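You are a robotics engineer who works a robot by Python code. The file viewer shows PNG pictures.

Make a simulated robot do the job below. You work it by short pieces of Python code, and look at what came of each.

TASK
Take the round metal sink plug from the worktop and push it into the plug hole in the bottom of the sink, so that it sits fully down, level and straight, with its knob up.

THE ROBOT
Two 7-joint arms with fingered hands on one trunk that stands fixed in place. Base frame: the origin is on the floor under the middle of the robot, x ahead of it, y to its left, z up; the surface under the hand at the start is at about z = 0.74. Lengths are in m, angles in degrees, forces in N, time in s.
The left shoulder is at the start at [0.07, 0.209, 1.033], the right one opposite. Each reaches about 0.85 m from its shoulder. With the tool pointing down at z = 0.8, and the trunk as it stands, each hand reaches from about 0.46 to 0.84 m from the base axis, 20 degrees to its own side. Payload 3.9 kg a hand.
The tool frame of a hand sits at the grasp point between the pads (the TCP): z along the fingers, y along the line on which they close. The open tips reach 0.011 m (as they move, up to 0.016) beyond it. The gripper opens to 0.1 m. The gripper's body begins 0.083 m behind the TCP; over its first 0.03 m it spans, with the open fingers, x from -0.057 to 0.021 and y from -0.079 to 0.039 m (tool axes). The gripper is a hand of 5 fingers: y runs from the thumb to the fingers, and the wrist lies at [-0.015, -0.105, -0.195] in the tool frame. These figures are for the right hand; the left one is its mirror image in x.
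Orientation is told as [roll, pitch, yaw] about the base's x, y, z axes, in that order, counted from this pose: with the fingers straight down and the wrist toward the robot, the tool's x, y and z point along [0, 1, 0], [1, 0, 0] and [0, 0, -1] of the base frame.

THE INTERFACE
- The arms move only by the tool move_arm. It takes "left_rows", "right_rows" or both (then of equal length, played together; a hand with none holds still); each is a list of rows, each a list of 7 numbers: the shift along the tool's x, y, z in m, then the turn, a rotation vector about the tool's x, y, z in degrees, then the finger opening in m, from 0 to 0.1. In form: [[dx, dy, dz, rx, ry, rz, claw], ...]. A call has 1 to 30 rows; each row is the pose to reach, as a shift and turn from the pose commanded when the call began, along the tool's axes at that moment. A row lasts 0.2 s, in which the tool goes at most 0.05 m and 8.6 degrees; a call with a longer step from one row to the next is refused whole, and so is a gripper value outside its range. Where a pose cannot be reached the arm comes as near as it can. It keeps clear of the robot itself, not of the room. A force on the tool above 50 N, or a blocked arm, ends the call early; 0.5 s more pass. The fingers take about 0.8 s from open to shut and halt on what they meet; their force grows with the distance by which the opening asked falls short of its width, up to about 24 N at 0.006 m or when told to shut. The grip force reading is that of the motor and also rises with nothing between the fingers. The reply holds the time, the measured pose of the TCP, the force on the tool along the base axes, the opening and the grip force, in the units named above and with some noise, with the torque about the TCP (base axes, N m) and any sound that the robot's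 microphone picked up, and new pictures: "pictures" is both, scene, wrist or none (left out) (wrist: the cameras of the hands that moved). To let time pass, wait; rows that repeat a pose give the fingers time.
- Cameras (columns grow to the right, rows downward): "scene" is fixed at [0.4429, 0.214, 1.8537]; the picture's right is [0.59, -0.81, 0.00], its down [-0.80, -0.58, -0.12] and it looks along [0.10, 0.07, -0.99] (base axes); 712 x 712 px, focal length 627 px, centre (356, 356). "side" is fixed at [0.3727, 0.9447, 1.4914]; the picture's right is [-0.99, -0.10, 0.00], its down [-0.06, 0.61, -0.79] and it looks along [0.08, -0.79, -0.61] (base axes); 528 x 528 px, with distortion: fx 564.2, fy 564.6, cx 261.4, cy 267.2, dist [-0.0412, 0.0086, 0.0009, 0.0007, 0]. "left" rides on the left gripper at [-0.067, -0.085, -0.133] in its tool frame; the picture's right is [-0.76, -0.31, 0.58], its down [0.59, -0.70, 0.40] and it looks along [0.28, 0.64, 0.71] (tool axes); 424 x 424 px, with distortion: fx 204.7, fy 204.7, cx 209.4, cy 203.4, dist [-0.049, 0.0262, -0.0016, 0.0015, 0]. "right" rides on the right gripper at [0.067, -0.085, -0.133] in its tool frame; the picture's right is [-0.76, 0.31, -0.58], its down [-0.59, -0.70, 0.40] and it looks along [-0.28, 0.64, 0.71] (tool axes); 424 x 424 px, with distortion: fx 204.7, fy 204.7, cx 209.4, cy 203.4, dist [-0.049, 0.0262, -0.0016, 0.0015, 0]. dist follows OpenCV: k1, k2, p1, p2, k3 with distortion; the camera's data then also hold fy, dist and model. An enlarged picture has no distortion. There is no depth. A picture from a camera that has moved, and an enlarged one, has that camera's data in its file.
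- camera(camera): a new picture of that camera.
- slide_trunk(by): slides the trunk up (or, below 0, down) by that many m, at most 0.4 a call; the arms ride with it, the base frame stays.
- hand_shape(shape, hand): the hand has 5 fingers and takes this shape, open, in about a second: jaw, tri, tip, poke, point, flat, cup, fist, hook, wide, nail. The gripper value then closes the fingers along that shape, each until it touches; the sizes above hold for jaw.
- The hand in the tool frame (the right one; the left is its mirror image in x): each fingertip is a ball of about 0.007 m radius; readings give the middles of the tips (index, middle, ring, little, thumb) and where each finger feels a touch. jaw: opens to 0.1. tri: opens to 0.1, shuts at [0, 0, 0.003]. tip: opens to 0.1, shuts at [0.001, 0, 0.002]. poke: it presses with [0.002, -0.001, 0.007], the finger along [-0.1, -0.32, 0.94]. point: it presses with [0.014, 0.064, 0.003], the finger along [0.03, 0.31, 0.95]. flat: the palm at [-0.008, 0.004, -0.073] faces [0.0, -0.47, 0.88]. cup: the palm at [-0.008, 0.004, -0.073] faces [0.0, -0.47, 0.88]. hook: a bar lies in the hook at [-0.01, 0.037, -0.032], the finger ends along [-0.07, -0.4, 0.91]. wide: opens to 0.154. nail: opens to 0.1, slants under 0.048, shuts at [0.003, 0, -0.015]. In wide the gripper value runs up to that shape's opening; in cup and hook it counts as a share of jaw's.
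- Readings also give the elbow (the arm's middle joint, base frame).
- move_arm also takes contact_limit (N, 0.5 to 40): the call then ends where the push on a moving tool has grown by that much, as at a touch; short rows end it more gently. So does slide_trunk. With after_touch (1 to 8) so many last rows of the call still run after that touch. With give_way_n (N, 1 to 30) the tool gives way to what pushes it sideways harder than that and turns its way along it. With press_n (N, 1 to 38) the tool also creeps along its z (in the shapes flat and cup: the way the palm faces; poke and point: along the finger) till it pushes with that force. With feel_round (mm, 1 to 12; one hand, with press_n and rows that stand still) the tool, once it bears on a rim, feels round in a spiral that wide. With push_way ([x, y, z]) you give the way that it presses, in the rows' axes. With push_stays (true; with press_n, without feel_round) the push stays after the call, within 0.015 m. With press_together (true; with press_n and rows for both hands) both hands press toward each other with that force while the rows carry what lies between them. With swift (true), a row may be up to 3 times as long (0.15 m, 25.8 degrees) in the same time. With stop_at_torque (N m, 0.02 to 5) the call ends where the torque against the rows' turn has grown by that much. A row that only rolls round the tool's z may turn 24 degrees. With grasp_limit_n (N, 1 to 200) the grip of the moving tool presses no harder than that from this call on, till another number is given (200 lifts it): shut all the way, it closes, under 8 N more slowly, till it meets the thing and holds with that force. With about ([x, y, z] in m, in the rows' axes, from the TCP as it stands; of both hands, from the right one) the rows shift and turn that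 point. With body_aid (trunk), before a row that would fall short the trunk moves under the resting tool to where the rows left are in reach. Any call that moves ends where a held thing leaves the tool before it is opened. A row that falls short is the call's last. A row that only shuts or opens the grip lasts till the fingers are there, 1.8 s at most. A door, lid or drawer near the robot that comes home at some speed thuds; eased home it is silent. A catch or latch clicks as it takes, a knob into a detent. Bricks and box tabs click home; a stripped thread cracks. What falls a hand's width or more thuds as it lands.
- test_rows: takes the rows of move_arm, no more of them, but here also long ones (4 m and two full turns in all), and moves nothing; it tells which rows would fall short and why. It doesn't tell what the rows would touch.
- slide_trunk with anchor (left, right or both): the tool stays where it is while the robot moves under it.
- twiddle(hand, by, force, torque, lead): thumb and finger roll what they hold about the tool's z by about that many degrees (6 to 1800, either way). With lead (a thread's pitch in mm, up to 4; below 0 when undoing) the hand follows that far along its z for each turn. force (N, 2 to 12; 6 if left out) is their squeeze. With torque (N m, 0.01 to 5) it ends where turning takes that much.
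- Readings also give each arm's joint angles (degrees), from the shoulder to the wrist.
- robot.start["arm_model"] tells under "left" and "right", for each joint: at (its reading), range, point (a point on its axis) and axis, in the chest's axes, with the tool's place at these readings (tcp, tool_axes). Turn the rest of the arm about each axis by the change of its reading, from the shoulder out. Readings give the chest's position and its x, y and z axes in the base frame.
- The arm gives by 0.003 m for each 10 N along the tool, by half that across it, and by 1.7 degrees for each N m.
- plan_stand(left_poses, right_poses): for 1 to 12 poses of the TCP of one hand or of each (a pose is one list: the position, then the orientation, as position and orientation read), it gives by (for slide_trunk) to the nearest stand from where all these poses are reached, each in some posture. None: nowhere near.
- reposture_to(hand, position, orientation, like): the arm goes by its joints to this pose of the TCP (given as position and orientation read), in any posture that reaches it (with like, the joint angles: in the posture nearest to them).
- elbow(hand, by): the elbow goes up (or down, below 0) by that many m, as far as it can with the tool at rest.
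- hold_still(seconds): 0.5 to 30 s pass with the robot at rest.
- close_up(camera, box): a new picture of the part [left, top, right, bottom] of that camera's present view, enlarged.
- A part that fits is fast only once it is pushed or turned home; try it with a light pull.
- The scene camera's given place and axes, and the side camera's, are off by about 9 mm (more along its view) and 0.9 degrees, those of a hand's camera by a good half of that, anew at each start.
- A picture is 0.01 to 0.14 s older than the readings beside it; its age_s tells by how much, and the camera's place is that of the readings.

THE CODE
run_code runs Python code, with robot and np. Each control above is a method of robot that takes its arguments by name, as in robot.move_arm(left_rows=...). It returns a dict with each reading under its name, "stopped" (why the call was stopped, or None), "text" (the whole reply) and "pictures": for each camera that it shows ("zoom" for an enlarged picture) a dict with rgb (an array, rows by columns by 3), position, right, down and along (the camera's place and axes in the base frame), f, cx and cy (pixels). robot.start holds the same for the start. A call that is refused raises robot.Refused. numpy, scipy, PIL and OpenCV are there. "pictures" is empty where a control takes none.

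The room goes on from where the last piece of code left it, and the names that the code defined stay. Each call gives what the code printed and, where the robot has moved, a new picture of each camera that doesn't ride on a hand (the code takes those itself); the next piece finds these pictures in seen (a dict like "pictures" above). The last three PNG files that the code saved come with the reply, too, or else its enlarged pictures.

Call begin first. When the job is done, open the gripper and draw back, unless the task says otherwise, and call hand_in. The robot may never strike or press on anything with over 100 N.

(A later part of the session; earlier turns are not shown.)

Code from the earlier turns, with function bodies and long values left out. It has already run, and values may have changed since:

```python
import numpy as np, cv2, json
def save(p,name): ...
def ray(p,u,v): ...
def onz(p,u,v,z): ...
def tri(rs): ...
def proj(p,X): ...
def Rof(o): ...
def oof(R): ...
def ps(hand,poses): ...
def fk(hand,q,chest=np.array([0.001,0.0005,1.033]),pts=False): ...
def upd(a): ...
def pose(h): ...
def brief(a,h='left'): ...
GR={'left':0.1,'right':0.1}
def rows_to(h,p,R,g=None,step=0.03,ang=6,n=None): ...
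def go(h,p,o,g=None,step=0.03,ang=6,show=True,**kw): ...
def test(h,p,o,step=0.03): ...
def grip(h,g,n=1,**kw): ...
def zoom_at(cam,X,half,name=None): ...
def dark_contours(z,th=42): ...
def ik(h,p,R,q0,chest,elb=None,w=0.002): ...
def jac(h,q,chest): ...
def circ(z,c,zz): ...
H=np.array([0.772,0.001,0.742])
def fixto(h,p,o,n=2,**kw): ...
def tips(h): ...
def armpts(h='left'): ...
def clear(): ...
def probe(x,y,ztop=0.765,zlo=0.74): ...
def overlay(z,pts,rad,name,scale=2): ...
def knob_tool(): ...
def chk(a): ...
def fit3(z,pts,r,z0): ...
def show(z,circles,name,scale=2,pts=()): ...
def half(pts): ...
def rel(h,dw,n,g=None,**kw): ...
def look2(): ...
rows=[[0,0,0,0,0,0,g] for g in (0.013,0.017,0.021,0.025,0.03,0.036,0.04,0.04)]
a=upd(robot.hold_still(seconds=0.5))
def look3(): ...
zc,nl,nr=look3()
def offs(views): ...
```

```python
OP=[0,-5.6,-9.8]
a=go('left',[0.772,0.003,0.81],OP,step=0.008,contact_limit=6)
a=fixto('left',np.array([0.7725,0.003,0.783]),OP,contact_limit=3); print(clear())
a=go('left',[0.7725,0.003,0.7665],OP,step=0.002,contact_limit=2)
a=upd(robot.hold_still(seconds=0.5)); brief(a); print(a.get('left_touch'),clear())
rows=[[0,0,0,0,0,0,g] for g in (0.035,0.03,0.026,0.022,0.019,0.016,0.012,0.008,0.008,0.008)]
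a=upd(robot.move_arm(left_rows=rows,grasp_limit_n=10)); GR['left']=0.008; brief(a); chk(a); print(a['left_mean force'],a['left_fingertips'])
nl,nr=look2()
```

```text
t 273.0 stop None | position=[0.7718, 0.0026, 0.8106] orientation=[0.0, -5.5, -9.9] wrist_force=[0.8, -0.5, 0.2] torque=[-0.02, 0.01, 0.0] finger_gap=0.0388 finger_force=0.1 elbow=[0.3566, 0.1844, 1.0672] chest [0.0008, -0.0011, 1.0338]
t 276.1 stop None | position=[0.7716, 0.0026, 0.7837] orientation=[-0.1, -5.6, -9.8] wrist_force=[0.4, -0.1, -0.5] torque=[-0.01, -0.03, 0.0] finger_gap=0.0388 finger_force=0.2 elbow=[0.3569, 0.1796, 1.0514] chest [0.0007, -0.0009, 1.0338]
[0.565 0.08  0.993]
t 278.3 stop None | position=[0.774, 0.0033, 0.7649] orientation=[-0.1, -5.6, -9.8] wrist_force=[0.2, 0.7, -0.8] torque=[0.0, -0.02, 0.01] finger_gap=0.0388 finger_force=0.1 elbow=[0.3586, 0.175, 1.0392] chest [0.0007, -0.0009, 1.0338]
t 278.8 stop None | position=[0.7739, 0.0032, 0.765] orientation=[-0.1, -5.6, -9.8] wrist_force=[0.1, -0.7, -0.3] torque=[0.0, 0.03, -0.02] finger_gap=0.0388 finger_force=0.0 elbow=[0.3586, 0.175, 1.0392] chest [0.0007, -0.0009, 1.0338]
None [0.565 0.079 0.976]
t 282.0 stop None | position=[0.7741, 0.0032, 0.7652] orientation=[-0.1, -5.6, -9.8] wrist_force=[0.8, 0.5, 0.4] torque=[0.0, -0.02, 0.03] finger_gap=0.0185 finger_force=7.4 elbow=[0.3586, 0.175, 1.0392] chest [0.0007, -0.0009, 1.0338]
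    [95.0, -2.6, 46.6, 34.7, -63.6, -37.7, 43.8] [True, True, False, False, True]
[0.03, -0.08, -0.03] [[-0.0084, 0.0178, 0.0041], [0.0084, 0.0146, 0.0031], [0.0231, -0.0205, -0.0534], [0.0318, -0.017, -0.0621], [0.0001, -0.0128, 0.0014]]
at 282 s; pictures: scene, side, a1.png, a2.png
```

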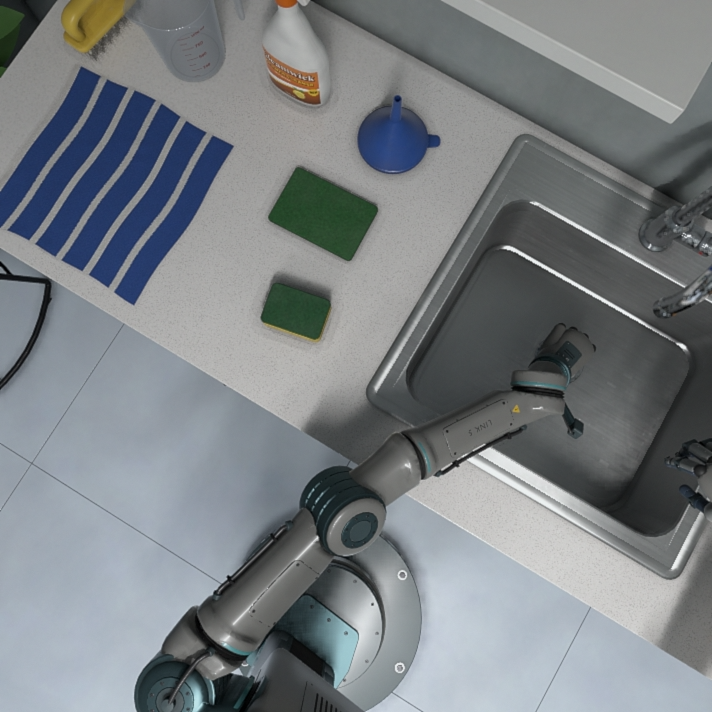

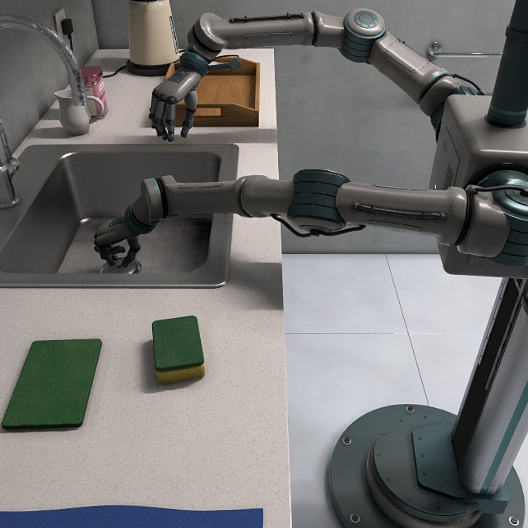

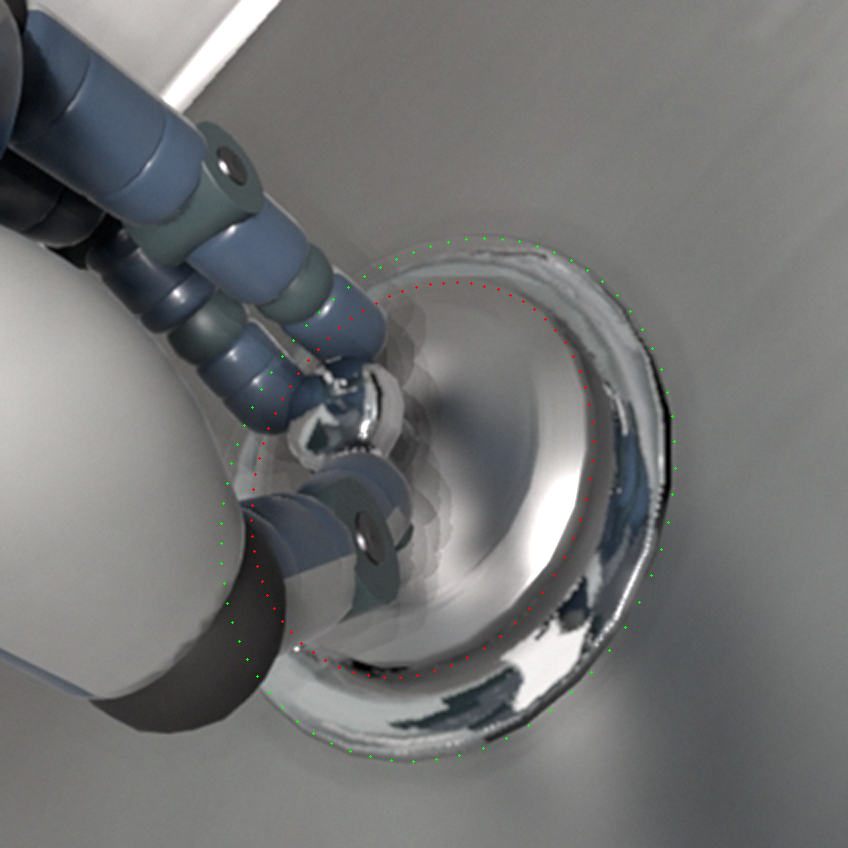

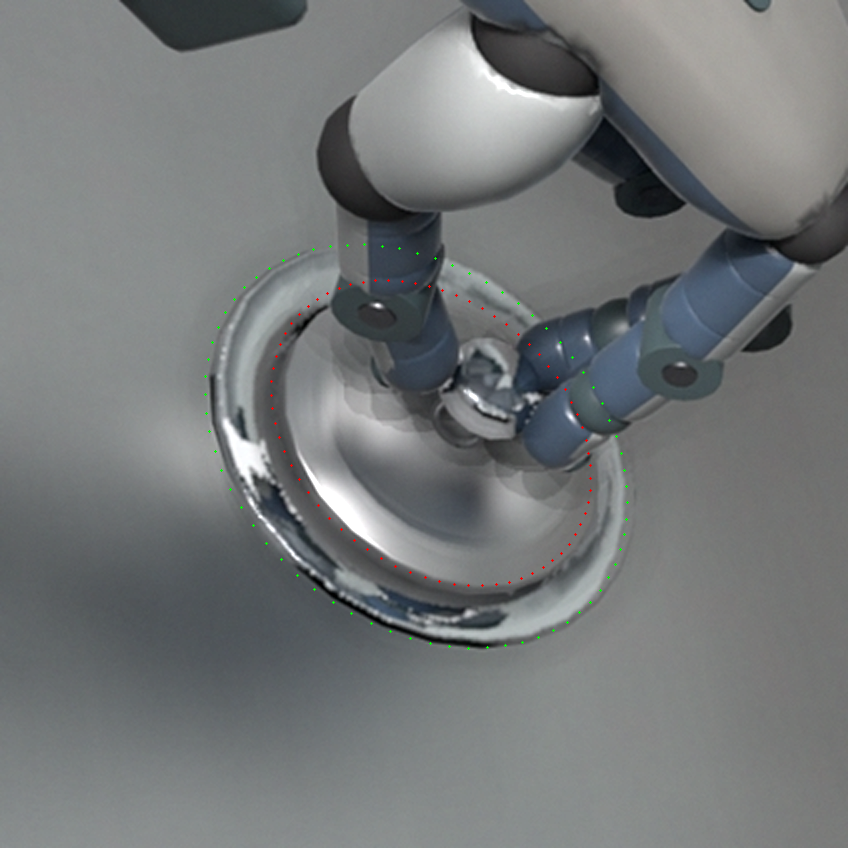

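```python
rows=[[0,0,0,0,0,0,g] for g in (0.013,0.017,0.021,0.025,0.03,0.036,0.04,0.04)]
a=upd(robot.move_arm(left_rows=rows)); GR['left']=0.04; brief(a); print(a.get('left_touch'))
a=rel('left',[0,0,0.04],8); brief(a)
a=go('left',[0.72,0.095,0.85],[0,-8,-10],step=0.008); print(clear())
a=upd(robot.hold_still(seconds=0.5))
zc,nl,nr=look3()
```

```text
t 285.2 stop None | position=[0.774, 0.0033, 0.765] orientation=[-0.1, -5.6, -9.8] wrist_force=[1.1, -0.2, 0.8] torque=[-0.03, 0.0, 0.02] finger_gap=0.0368 finger_force=0.0 elbow=[0.3586, 0.175, 1.0392] chest [0.0007, -0.0009, 1.0338]
None
t 287.2 stop None | position=[0.7737, 0.0027, 0.8055] orientation=[0.0, -5.6, -9.8] wrist_force=[-0.7, -0.3, 0.2] torque=[0.0, 0.01, -0.01] finger_gap=0.0368 finger_force=0.1 elbow=[0.3592, 0.1826, 1.0657] chest [0.0004, -0.0001, 1.036]
t 290.7 stop None | position=[0.7183, 0.0962, 0.8502] orientation=[0.4, -7.7, -9.9] wrist_force=[-0.4, 0.2, 0.0] torque=[-0.01, 0.0, -0.05] finger_gap=0.0369 finger_force=0.0 elbow=[0.3203, 0.2859, 1.158] chest [0.0004, -0.0001, 1.0364]
[0.565 0.148 1.043]
at 291 s; pictures: scene, side, a1.png, a2.png, a3.png
```

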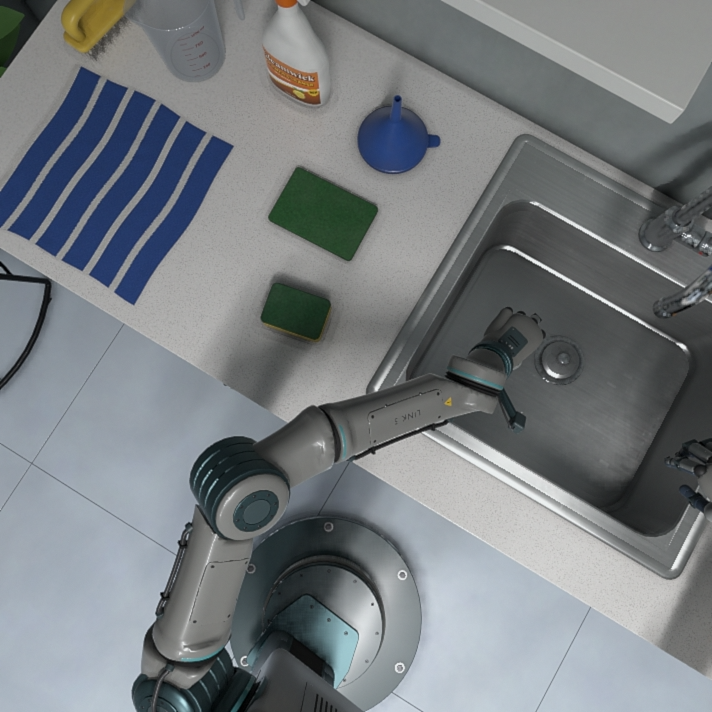

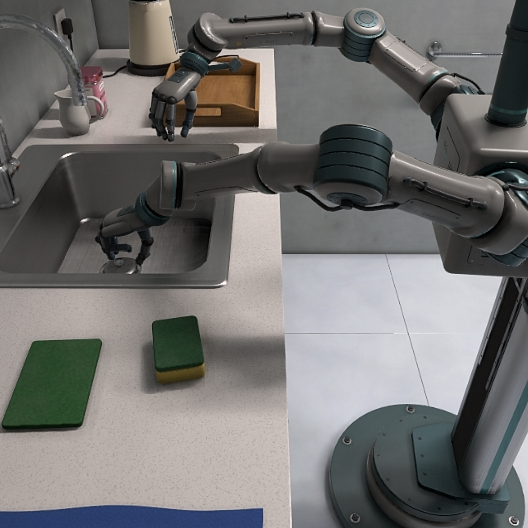

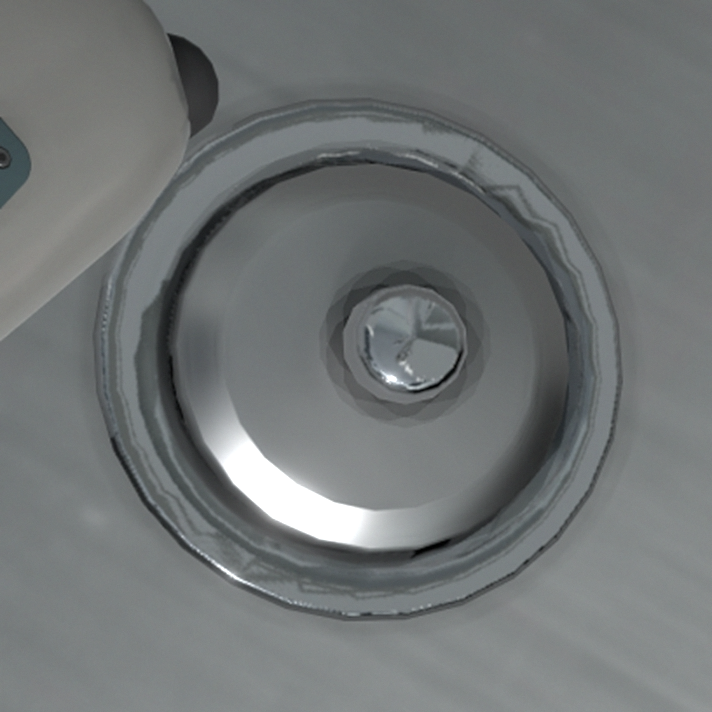

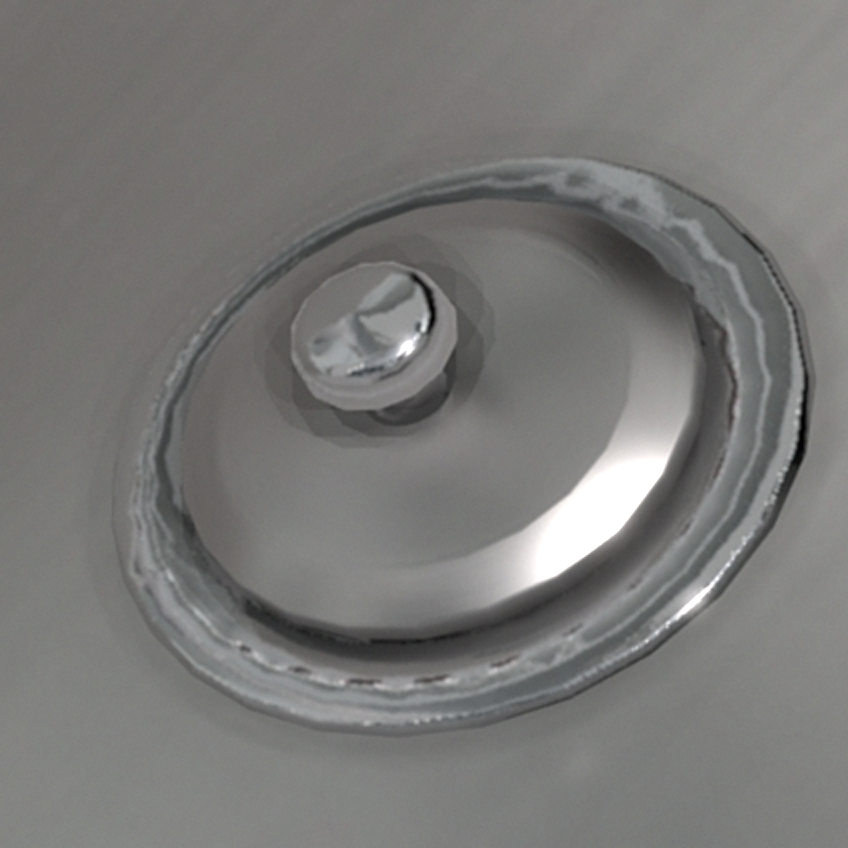

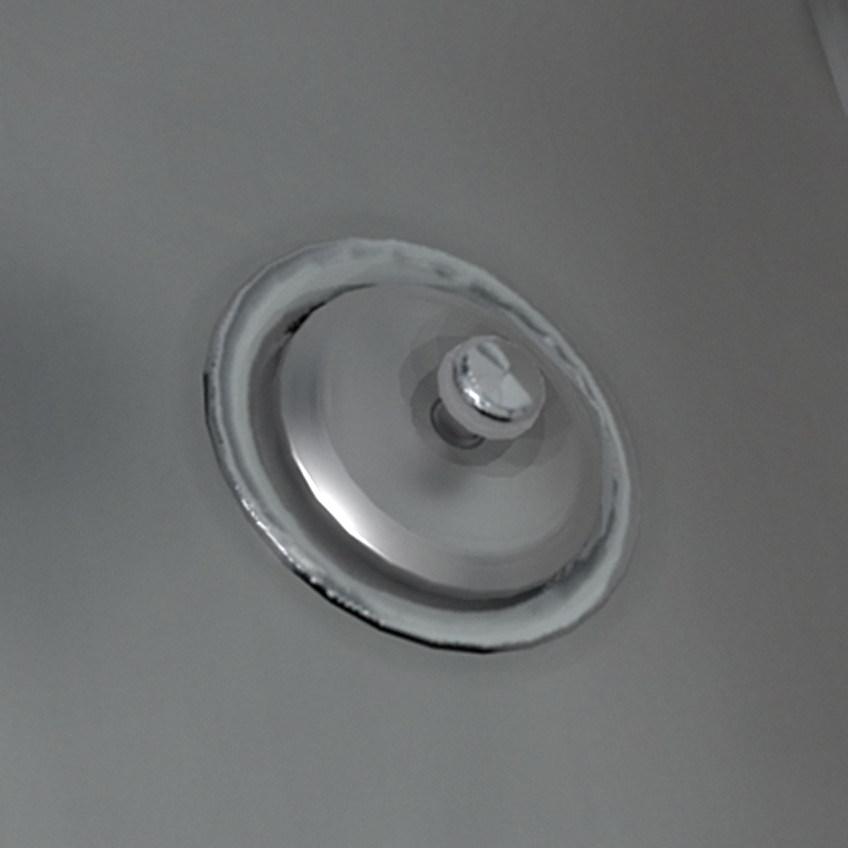

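```python
a=upd(robot.hand_shape(shape='poke',hand='left')); GR['left']=0.05
OK_=[0,-12,-10]
a=go('left',[0.7755,0.0058,0.81],OK_,step=0.008,contact_limit=5,grasp_limit_n=200)
a=fixto('left',np.array([0.7755,0.0058,0.787]),OK_,contact_limit=3); print(tips('left')[0].round(4),clear())
t=tips('left')[0]
a=rel('left',[0.7762-t[0],0.0023-t[1],-0.004],3,contact_limit=3)
a=rel('left',[0,0,-0.016],12,contact_limit=2); print(a['stopped'])
a=upd(robot.hold_still(seconds=0.5)); brief(a); print(tips('left')[0].round(4),a['left_mean force'],a.get('left_touch'),clear())
nl=robot.close_up(camera='left',box=[150,160,310,320])['pictures']['zoom']; show(nl,[],'a1.png')
_,nr=zoom_at('right',H+[0,0,0.01],35); show(nr,[],'a2.png')
```

```text
t 297.8 stop None | position=[0.776, 0.0044, 0.8119] orientation=[-0.2, -12.2, -10.4] wrist_force=[-0.2, 0.3, -0.4] torque=[0.01, 0.0, 0.04] finger_gap=0.0 finger_force=0.1 elbow=[0.3549, 0.1976, 1.0852] chest [0.0005, -0.0002, 1.036]
t 300.7 stop None | position=[0.7756, 0.005, 0.7861] orientation=[0.3, -11.8, -10.0] wrist_force=[-0.7, 0.8, 0.1] torque=[0.02, -0.04, -0.01] finger_gap=0.0 finger_force=0.1 elbow=[0.3537, 0.191, 1.0728] chest [0.0004, -0.0001, 1.036]
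[0.7771 0.0016 0.7858] [0.565 0.083 0.987]
stopped in row 8 (left hand): the force on the tool changed by as much as was asked; the commanded pose now lies on the row's line, as far along as the tool got
t 304.5 stop None | position=[0.7753, 0.0078, 0.7732] orientation=[0.3, -11.8, -10.0] wrist_force=[0.7, 0.6, 0.7] torque=[0.02, -0.03, 0.0] finger_gap=0.0 finger_force=0.1 elbow=[0.3579, 0.186, 1.0685] chest [0.0003, -0.0001, 1.036]
[0.7768 0.0044 0.7729] [0.02, -0.41, 0.54] [[-0.0055, 0.0044, 0.0081], None, None, None, None] [0.565 0.083 0.976]
at 304 s; pictures: scene, side, a1.png, a2.png
```

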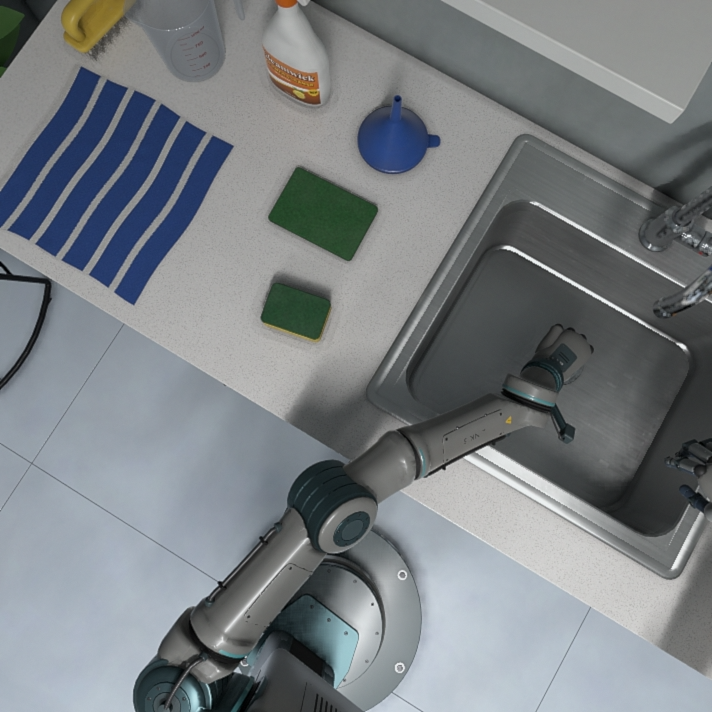

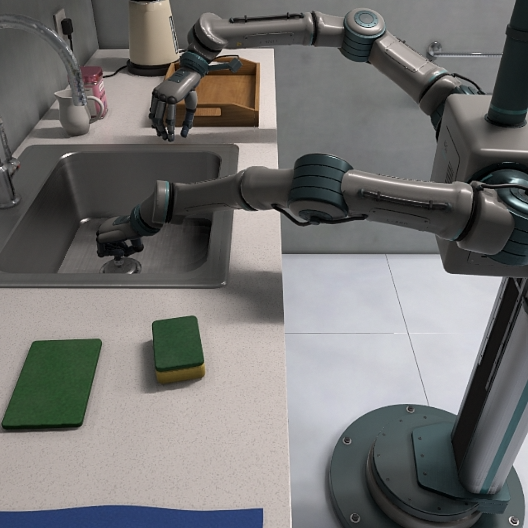

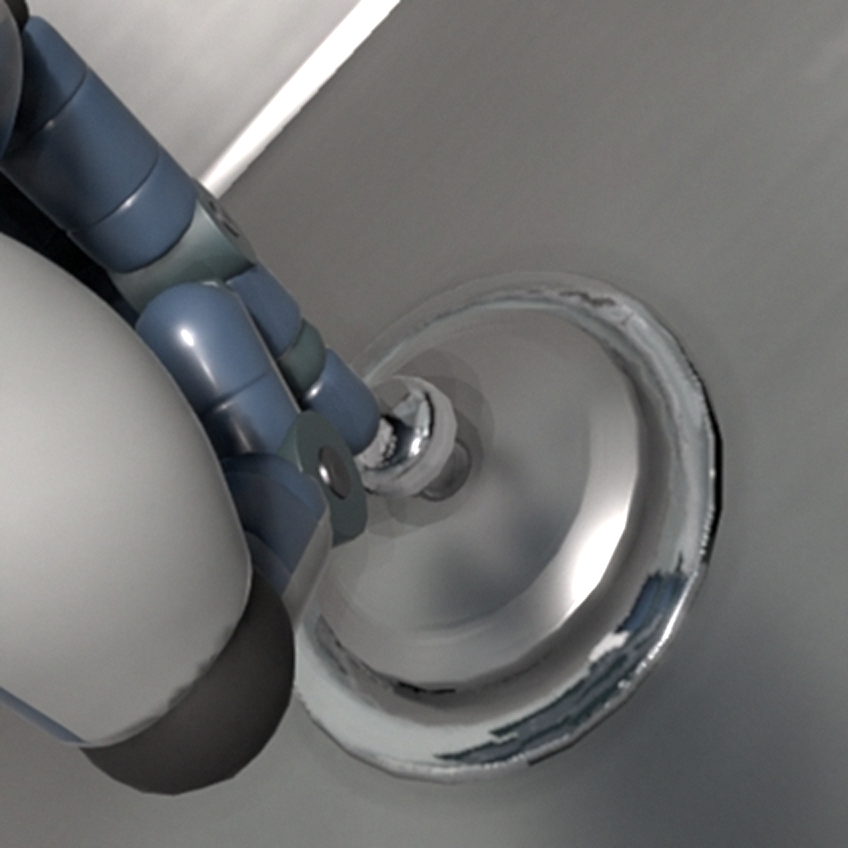

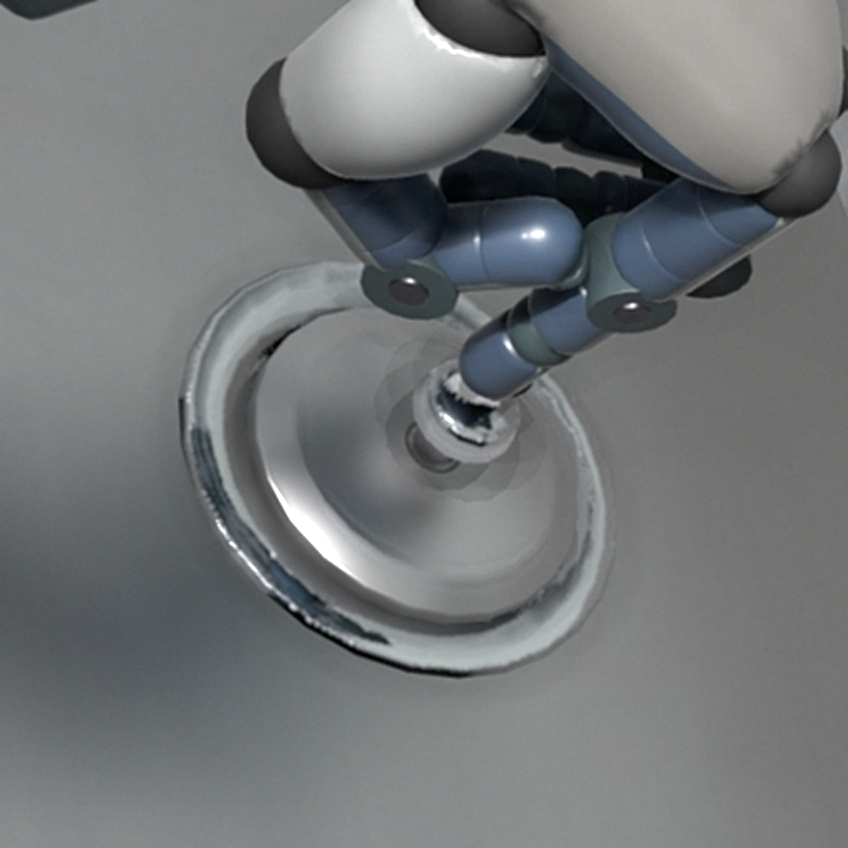

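```python
for i in range(12):
    a=rel('left',[0,0,-0.0015],2,contact_limit=10)
    txt=a['text']; snd=[l for l in txt.split('\n') if any(w in l.lower() for w in('sound','click','thud','snap'))]
    a=upd(robot.hold_still(seconds=0.5)); snd+=[l for l in a['text'].split('\n') if any(w in l.lower() for w in('sound','click','thud','snap'))]
    F=np.array(a['left_mean force'])
    print(a['left_position'],tips('left')[0].round(4),F,snd)
    if F[2]>17 or np.linalg.norm(F[:2])>max(2.5,0.3*F[2]): break
nl=robot.close_up(camera='left',box=[150,160,310,320])['pictures']['zoom']; show(nl,[],'a1.png')
_,nr=zoom_at('right',H+[0,0,0.01],35); show(nr,[],'a2.png')
```

```text
[0.7754, 0.0078, 0.773] [0.7769 0.0044 0.7727] [0.33 0.06 3.34] []
[0.7762, 0.0063, 0.7723] [0.777  0.0029 0.7719] [-0.37  0.48  4.95] []
[0.7761, 0.0064, 0.7723] [0.7769 0.003  0.7719] [-0.16  0.44  6.1 ] []
[0.776, 0.0063, 0.7723] [0.7768 0.0029 0.7719] [-1.07  0.41  7.37] []
[0.7758, 0.0063, 0.7724] [0.7776 0.0032 0.7727] [-0.24  0.9   8.06] []
[0.7763, 0.0062, 0.7723] [0.7781 0.003  0.7726] [ 0.35  2.01 12.05] []
[0.7757, 0.0059, 0.7726] [0.7699 0.0018 0.774 ] [ 3.76  1.48 13.16] []
at 313 s; pictures: scene, side, a1.png, a2.png
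```

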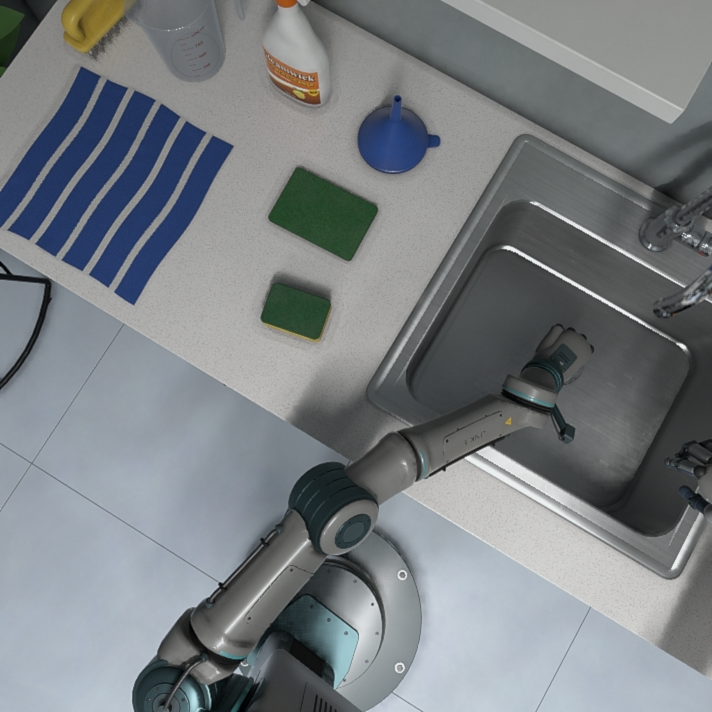

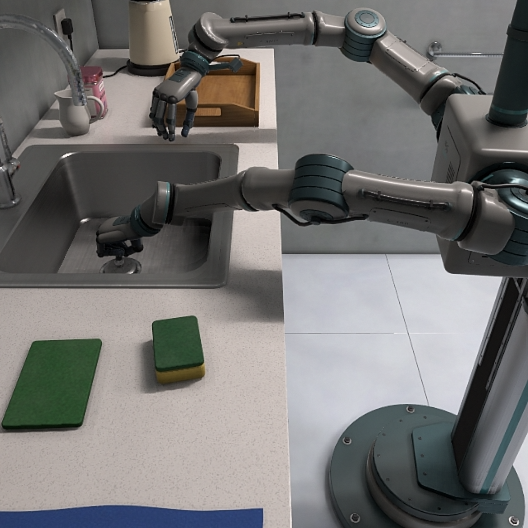

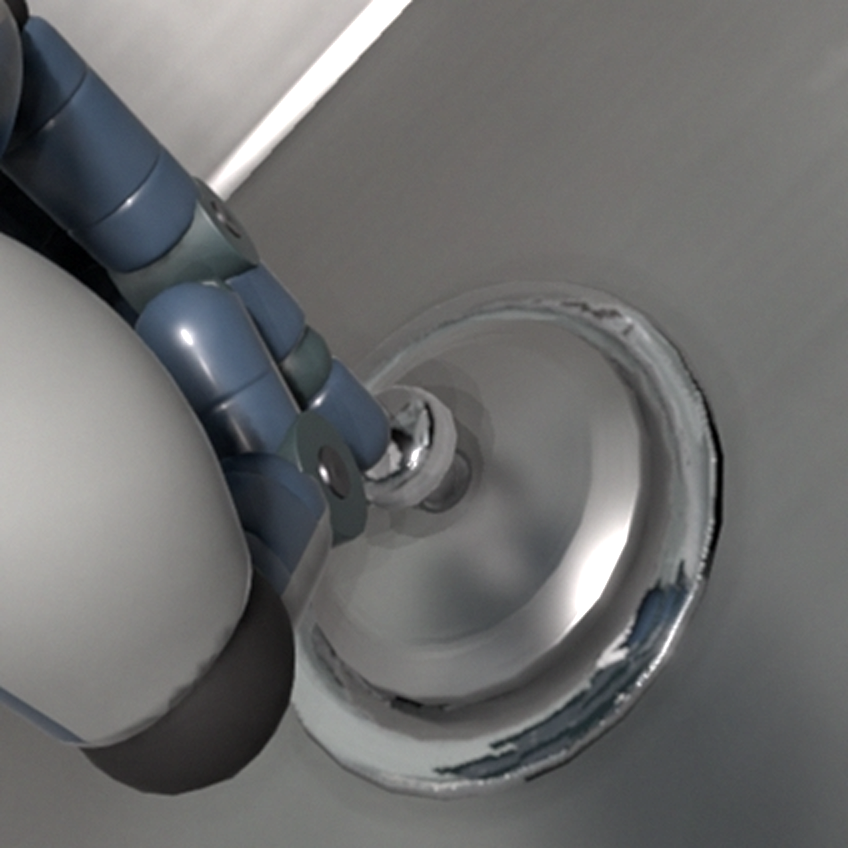

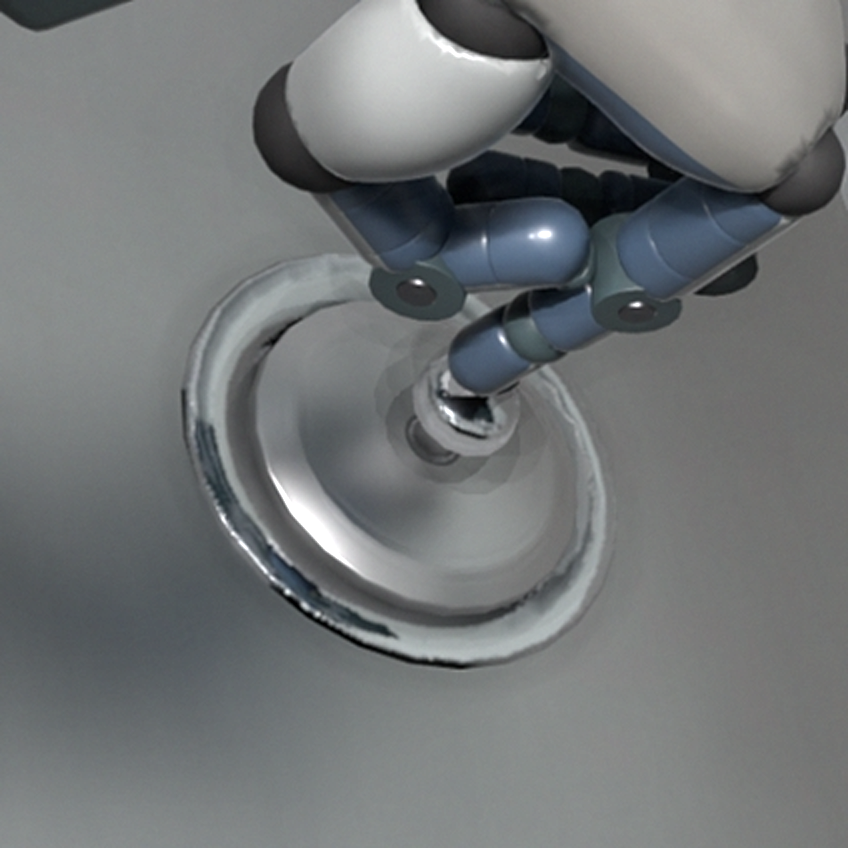

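```python
for i in range(4):
    a=rel('left',[0,0,0.003],3); a=upd(robot.hold_still(seconds=0.5)); print(a['left_position'],tips('left')[0].round(4),a['left_mean force'])
a=rel('left',[0,0,0.035],7); brief(a)
a=go('left',[0.72,0.095,0.85],[0,-8,-10],step=0.008); print(clear())
a=upd(robot.hand_shape(shape='tri',hand='left')); grip('left',0.04)
a=upd(robot.hold_still(seconds=0.5))
zc,nl,nr=look3()
```

```text
[0.7758, 0.0046, 0.7719] [0.7678 0.0016 0.7751] [-0.79, -1.63, 9.07]
[0.7736, 0.0051, 0.7716] [0.7659 0.003  0.7748] [0.47, -0.9, 4.49]
[0.7744, 0.0068, 0.7723] [0.7677 0.0032 0.7742] [0.26, -0.19, 2.03]
[0.7738, 0.0062, 0.7765] [0.775  0.0026 0.7771] [0.13, -0.16, 0.42]
t 320.8 stop None | position=[0.7753, 0.0055, 0.8101] orientation=[0.1, -11.9, -10.0] wrist_force=[0.2, -1.0, 0.6] torque=[0.0, -0.03, -0.01] finger_gap=0.0 finger_force=0.1 elbow=[0.3545, 0.1935, 1.089] chest [0.0007, 0.0008, 1.0346]
t 324.2 stop None | position=[0.7188, 0.0962, 0.8516] orientation=[0.2, -8.1, -10.0] wrist_force=[-0.3, -1.2, 0.4] torque=[-0.03, -0.02, 0.01] finger_gap=0.0 finger_force=0.0 elbow=[0.3185, 0.2771, 1.1619] chest [0.0006, 0.0008, 1.0345]
[0.565 0.149 1.042]
at 327 s; pictures: scene, side, a1.png, a2.png, a3.png
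```

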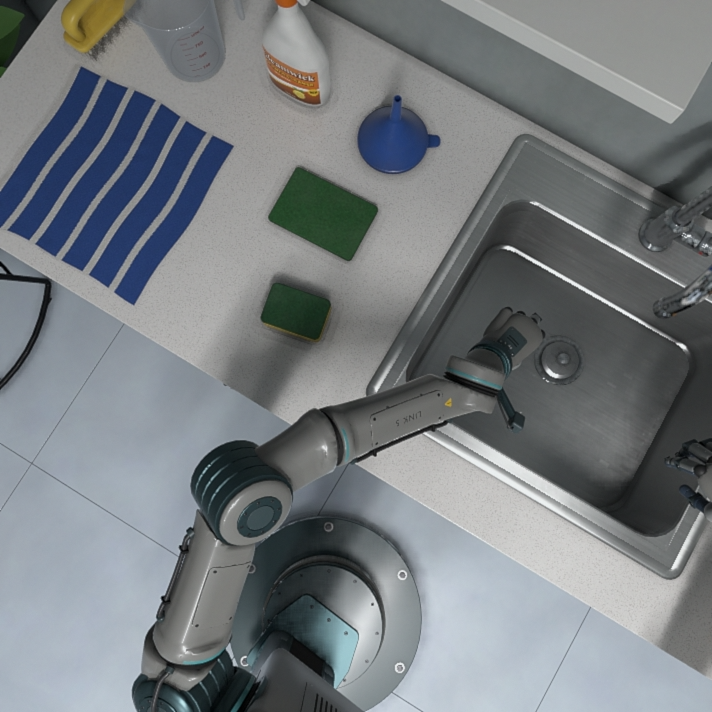

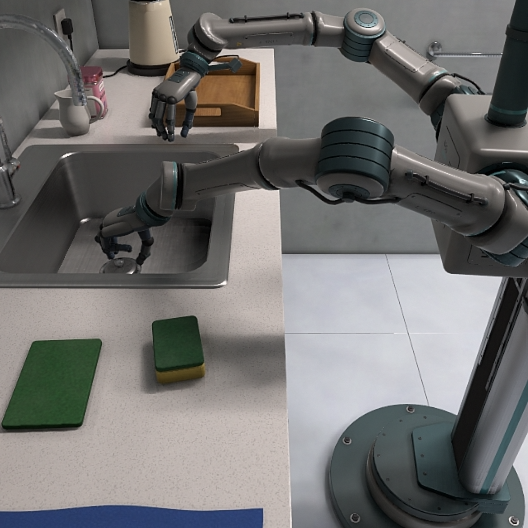

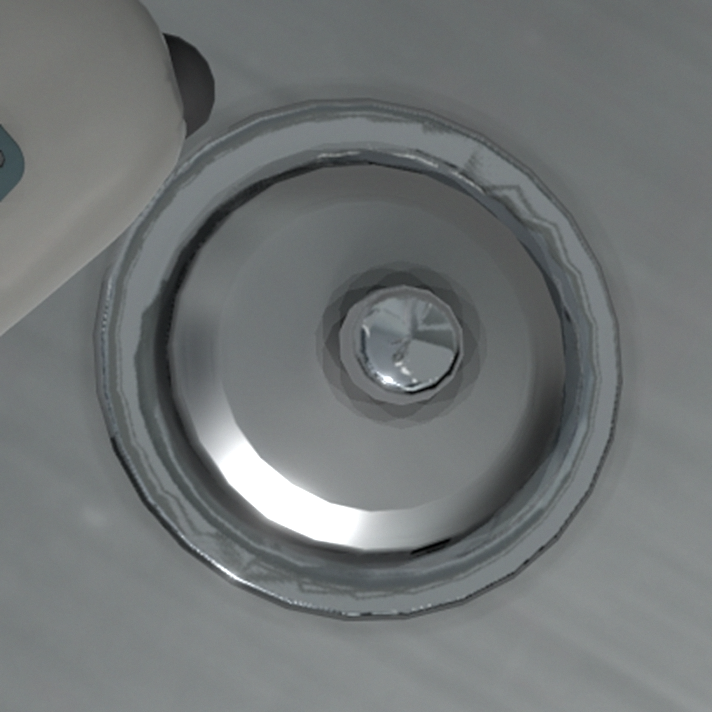

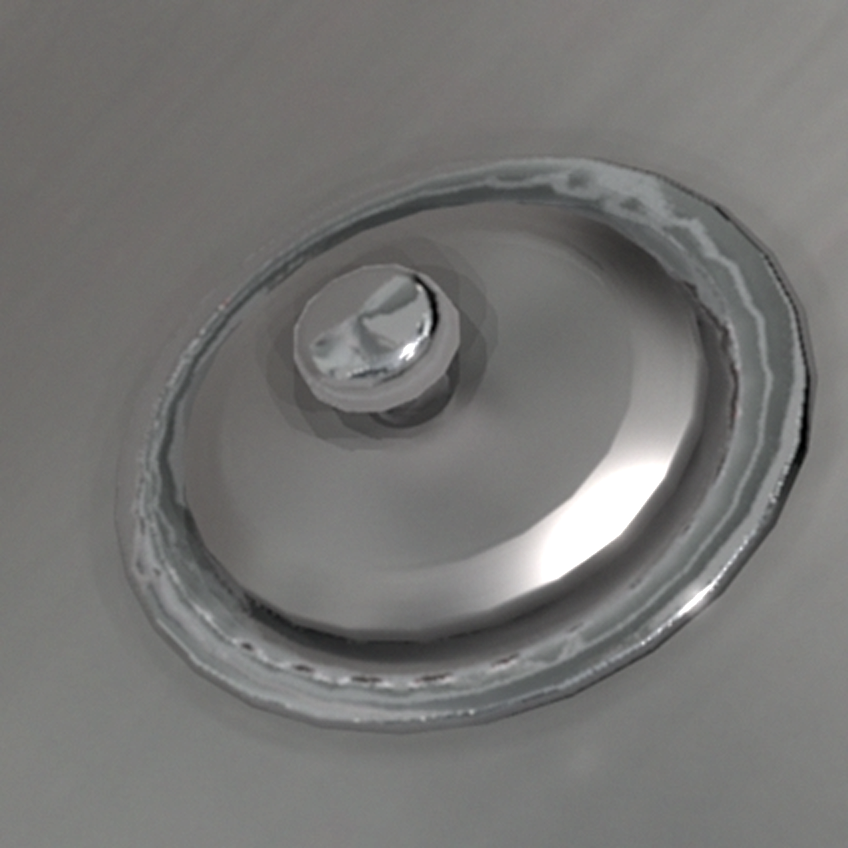

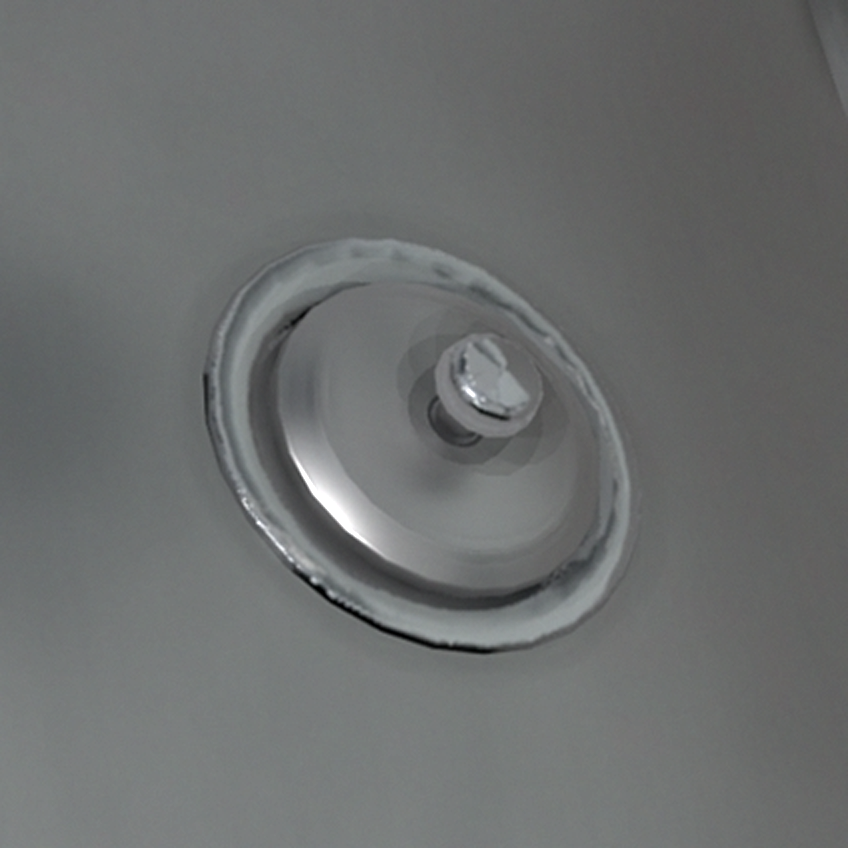

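```python
a=go('left',[0.773,0.0035,0.81],OP,step=0.008,contact_limit=6)
a=fixto('left',np.array([0.773,0.0035,0.783]),OP,contact_limit=3); print(clear())
a=go('left',[0.773,0.0035,0.7665],OP,step=0.002,contact_limit=2)
a=upd(robot.hold_still(seconds=0.5)); brief(a)
tgt=np.array([0.7736,0.0035,0.7655])
for i in range(4):
    p,R=pose('left'); d=tgt-p
    if np.linalg.norm(d[:2])<0.0007 and abs(d[2])<0.0012: break
    a=rel('left',d*0.7,2); a=upd(robot.hold_still(seconds=0.5)); print(a['left_position'])
rows=[[0,0,0,0,0,0,g] for g in (0.035,0.03,0.026,0.022,0.019,0.016,0.012,0.008,0.004,0.004,0.004)]
a=upd(robot.move_arm(left_rows=rows,grasp_limit_n=20)); GR['left']=0.004; brief(a); chk(a); print(a['left_mean force'],a['left_fingertips'])
nl,nr=look2()
```

```text
t 332.3 stop None | position=[0.7727, 0.005, 0.8078] orientation=[0.1, -5.5, -10.1] wrist_force=[0.0, 0.0, 0.3] torque=[0.0, 0.04, -0.02] finger_gap=0.0394 finger_force=0.2 elbow=[0.3576, 0.1858, 1.0673] chest [0.0008, 0.0008, 1.0347]
t 335.2 stop None | position=[0.7738, 0.0037, 0.7843] orientation=[0.0, -5.7, -9.5] wrist_force=[0.2, 0.5, 0.3] torque=[0.0, -0.01, 0.01] finger_gap=0.0394 finger_force=0.0 elbow=[0.3545, 0.1739, 1.051] chest [0.0008, 0.0008, 1.0347]
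[0.565 0.081 0.992]
t 337.4 stop None | position=[0.7723, 0.0016, 0.7655] orientation=[-0.1, -5.7, -10.0] wrist_force=[0.5, 0.0, -0.7] torque=[0.0, 0.01, 0.02] finger_gap=0.0394 finger_force=0.0 elbow=[0.3562, 0.1724, 1.0406] chest [0.0009, 0.0008, 1.0347]
t 337.9 stop None | position=[0.7724, 0.0018, 0.7659] orientation=[-0.1, -5.7, -9.9] wrist_force=[-0.1, -0.4, -0.4] torque=[0.01, -0.02, 0.01] finger_gap=0.0394 finger_force=0.0 elbow=[0.3562, 0.1724, 1.0406] chest [0.0008, 0.0008, 1.0347]
[0.7741, 0.0035, 0.766]
t 342.1 stop None | position=[0.774, 0.0036, 0.7662] orientation=[0.0, -5.7, -9.9] wrist_force=[0.2, 0.2, 1.7] torque=[0.01, 0.05, -0.01] finger_gap=0.0183 finger_force=14.0 elbow=[0.3554, 0.176, 1.0386] chest [0.0006, 0.0008, 1.0347]
    [95.3, -2.7, 45.3, 35.2, -62.7, -37.0, 43.8] [True, True, False, False, True]
[0.0, -0.02, 0.25] [[-0.0096, 0.0162, 0.0021], [0.0082, 0.014, 0.0036], [0.023, -0.0202, -0.054], [0.0319, -0.0171, -0.0632], [-0.0015, -0.0107, 0.0011]]
at 342 s; pictures: scene, side, a1.png, a2.png
```

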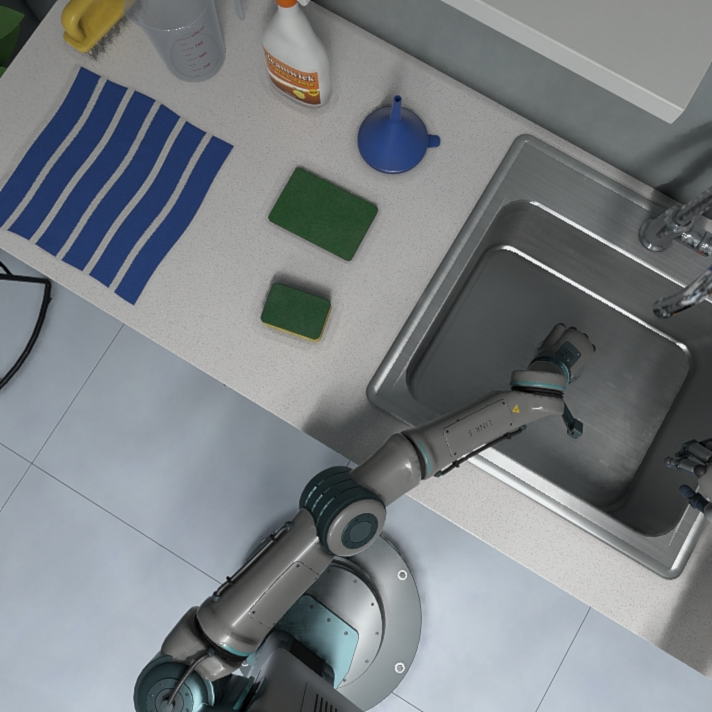

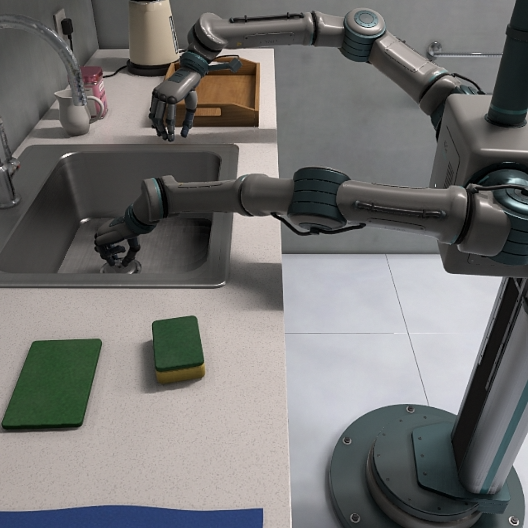

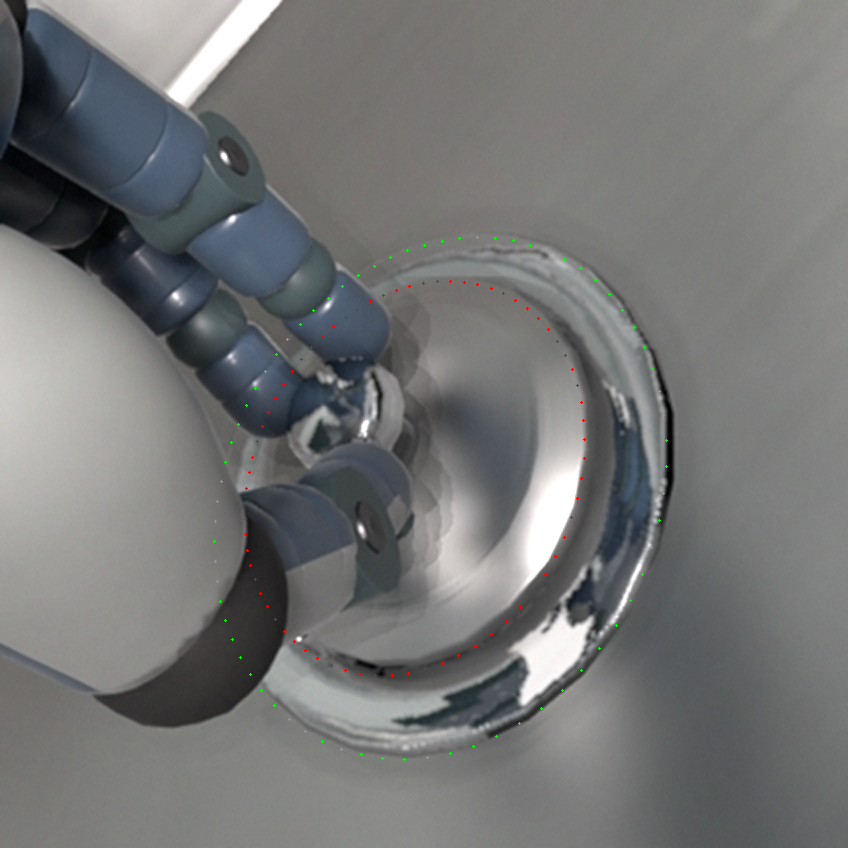

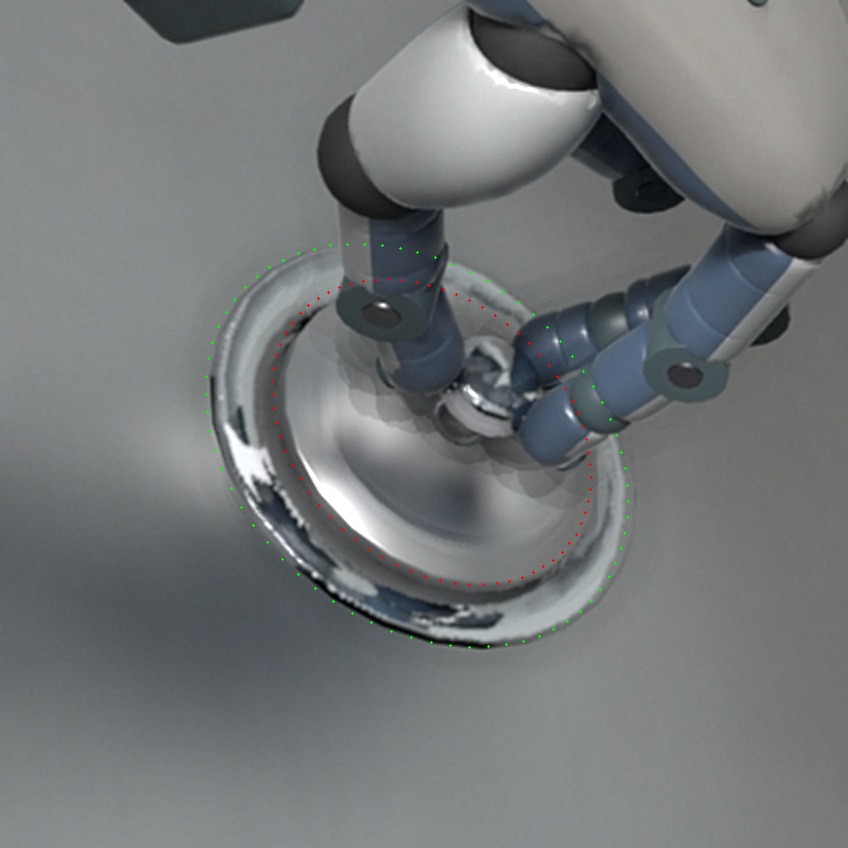

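```python
cum=np.zeros(3); F=np.zeros(3)
def snds(a): return [l for l in a['text'].split('\n') if any(w in l.lower() for w in('sound','click','thud','snap'))]
for i in range(16):
    d=np.array([*np.clip(F[:2]*0.0003,-0.0007,0.0007),-0.0015])
    a=rel('left',d,2,contact_limit=10); cum+=d; s=snds(a); st=a['stopped']
    a=upd(robot.hold_still(seconds=0.5)); s+=snds(a)
    F=np.array(a['left_mean force'])
    print(a['left_position'],F,a['left_finger_force'],np.array(a['left_fingertips'])[[0,1,4],1:].tolist(),s,st)
    if st or F[2]>21 or np.linalg.norm(F[:2])>max(3,0.3*F[2]) or a['left_position'][2]<0.757: break
print(cum,clear())
nl,nr=look2()
```

```text
[0.7741, 0.0031, 0.7661] [-0.35 -0.62  3.88] 20.0 [[0.0162, 0.0039], [0.0135, 0.0031], [-0.0102, 0.0019]] [] None
[0.774, 0.003, 0.766] [ 0.03 -0.14  4.75] 20.0 [[0.0162, 0.0039], [0.0135, 0.0031], [-0.0102, 0.0019]] [] None
[0.7744, 0.0031, 0.7656] [-2.21 -0.37  7.86] 19.9 [[0.0162, 0.0039], [0.0138, 0.0035], [-0.0106, 0.0008]] [] None
[0.7742, 0.003, 0.7655] [-1.27  0.5   8.53] 20.4 [[0.0162, 0.0039], [0.0138, 0.0029], [-0.0105, 0.0013]] [] None
[0.7731, 0.0034, 0.7651] [-1.52  0.64  9.72] 19.6 [[0.0162, 0.0039], [0.0138, 0.0029], [-0.0109, 0.0013]] [] None
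[0.7727, 0.0033, 0.765] [ 0.24 -0.79 11.2 ] 19.9 [[0.0178, 0.0037], [0.0138, 0.0029], [-0.0108, 0.0]] [] None
[0.7728, 0.0033, 0.7647] [-0.63 -1.06 13.97] 19.9 [[0.0178, 0.0037], [0.0138, 0.0029], [-0.0108, 0.0]] [] None
[0.7736, 0.004, 0.7645] [-1.58  0.24 14.87] 19.6 [[0.0156, 0.0036], [0.0139, 0.0026], [-0.0108, 0.0]] [] None
[0.7736, 0.0039, 0.7642] [-1.81  0.9  17.5 ] 20.4 [[0.0156, 0.0036], [0.0139, 0.0026], [-0.0108, 0.0]] [] None
[0.7734, 0.0051, 0.7611] [-1.59  1.08 16.53] 20.7 [[0.0155, 0.0046], [0.0144, 0.0026], [-0.0099, 0.0006]] [] None
[0.7711, 0.0035, 0.7602] [ 0.85 -0.48 17.84] 19.9 [[0.0172, 0.0039], [0.0144, 0.0026], [-0.0099, 0.0006]] [] None
[0.7717, 0.0044, 0.7592] [-1.77  1.26 17.36] 19.5 [[0.0153, 0.0036], [0.0144, 0.0026], [-0.0099, 0.0006]] [] None
[0.7705, 0.0056, 0.7562] [-0.49  0.4  14.13] 19.7 [[0.0165, 0.0044], [0.0147, 0.0037], [-0.0091, -0.0003]] [] None
[-0.003483  0.000348 -0.0195  ] [0.565 0.081 0.966]
at 358 s; pictures: scene, side, a1.png, a2.png
```

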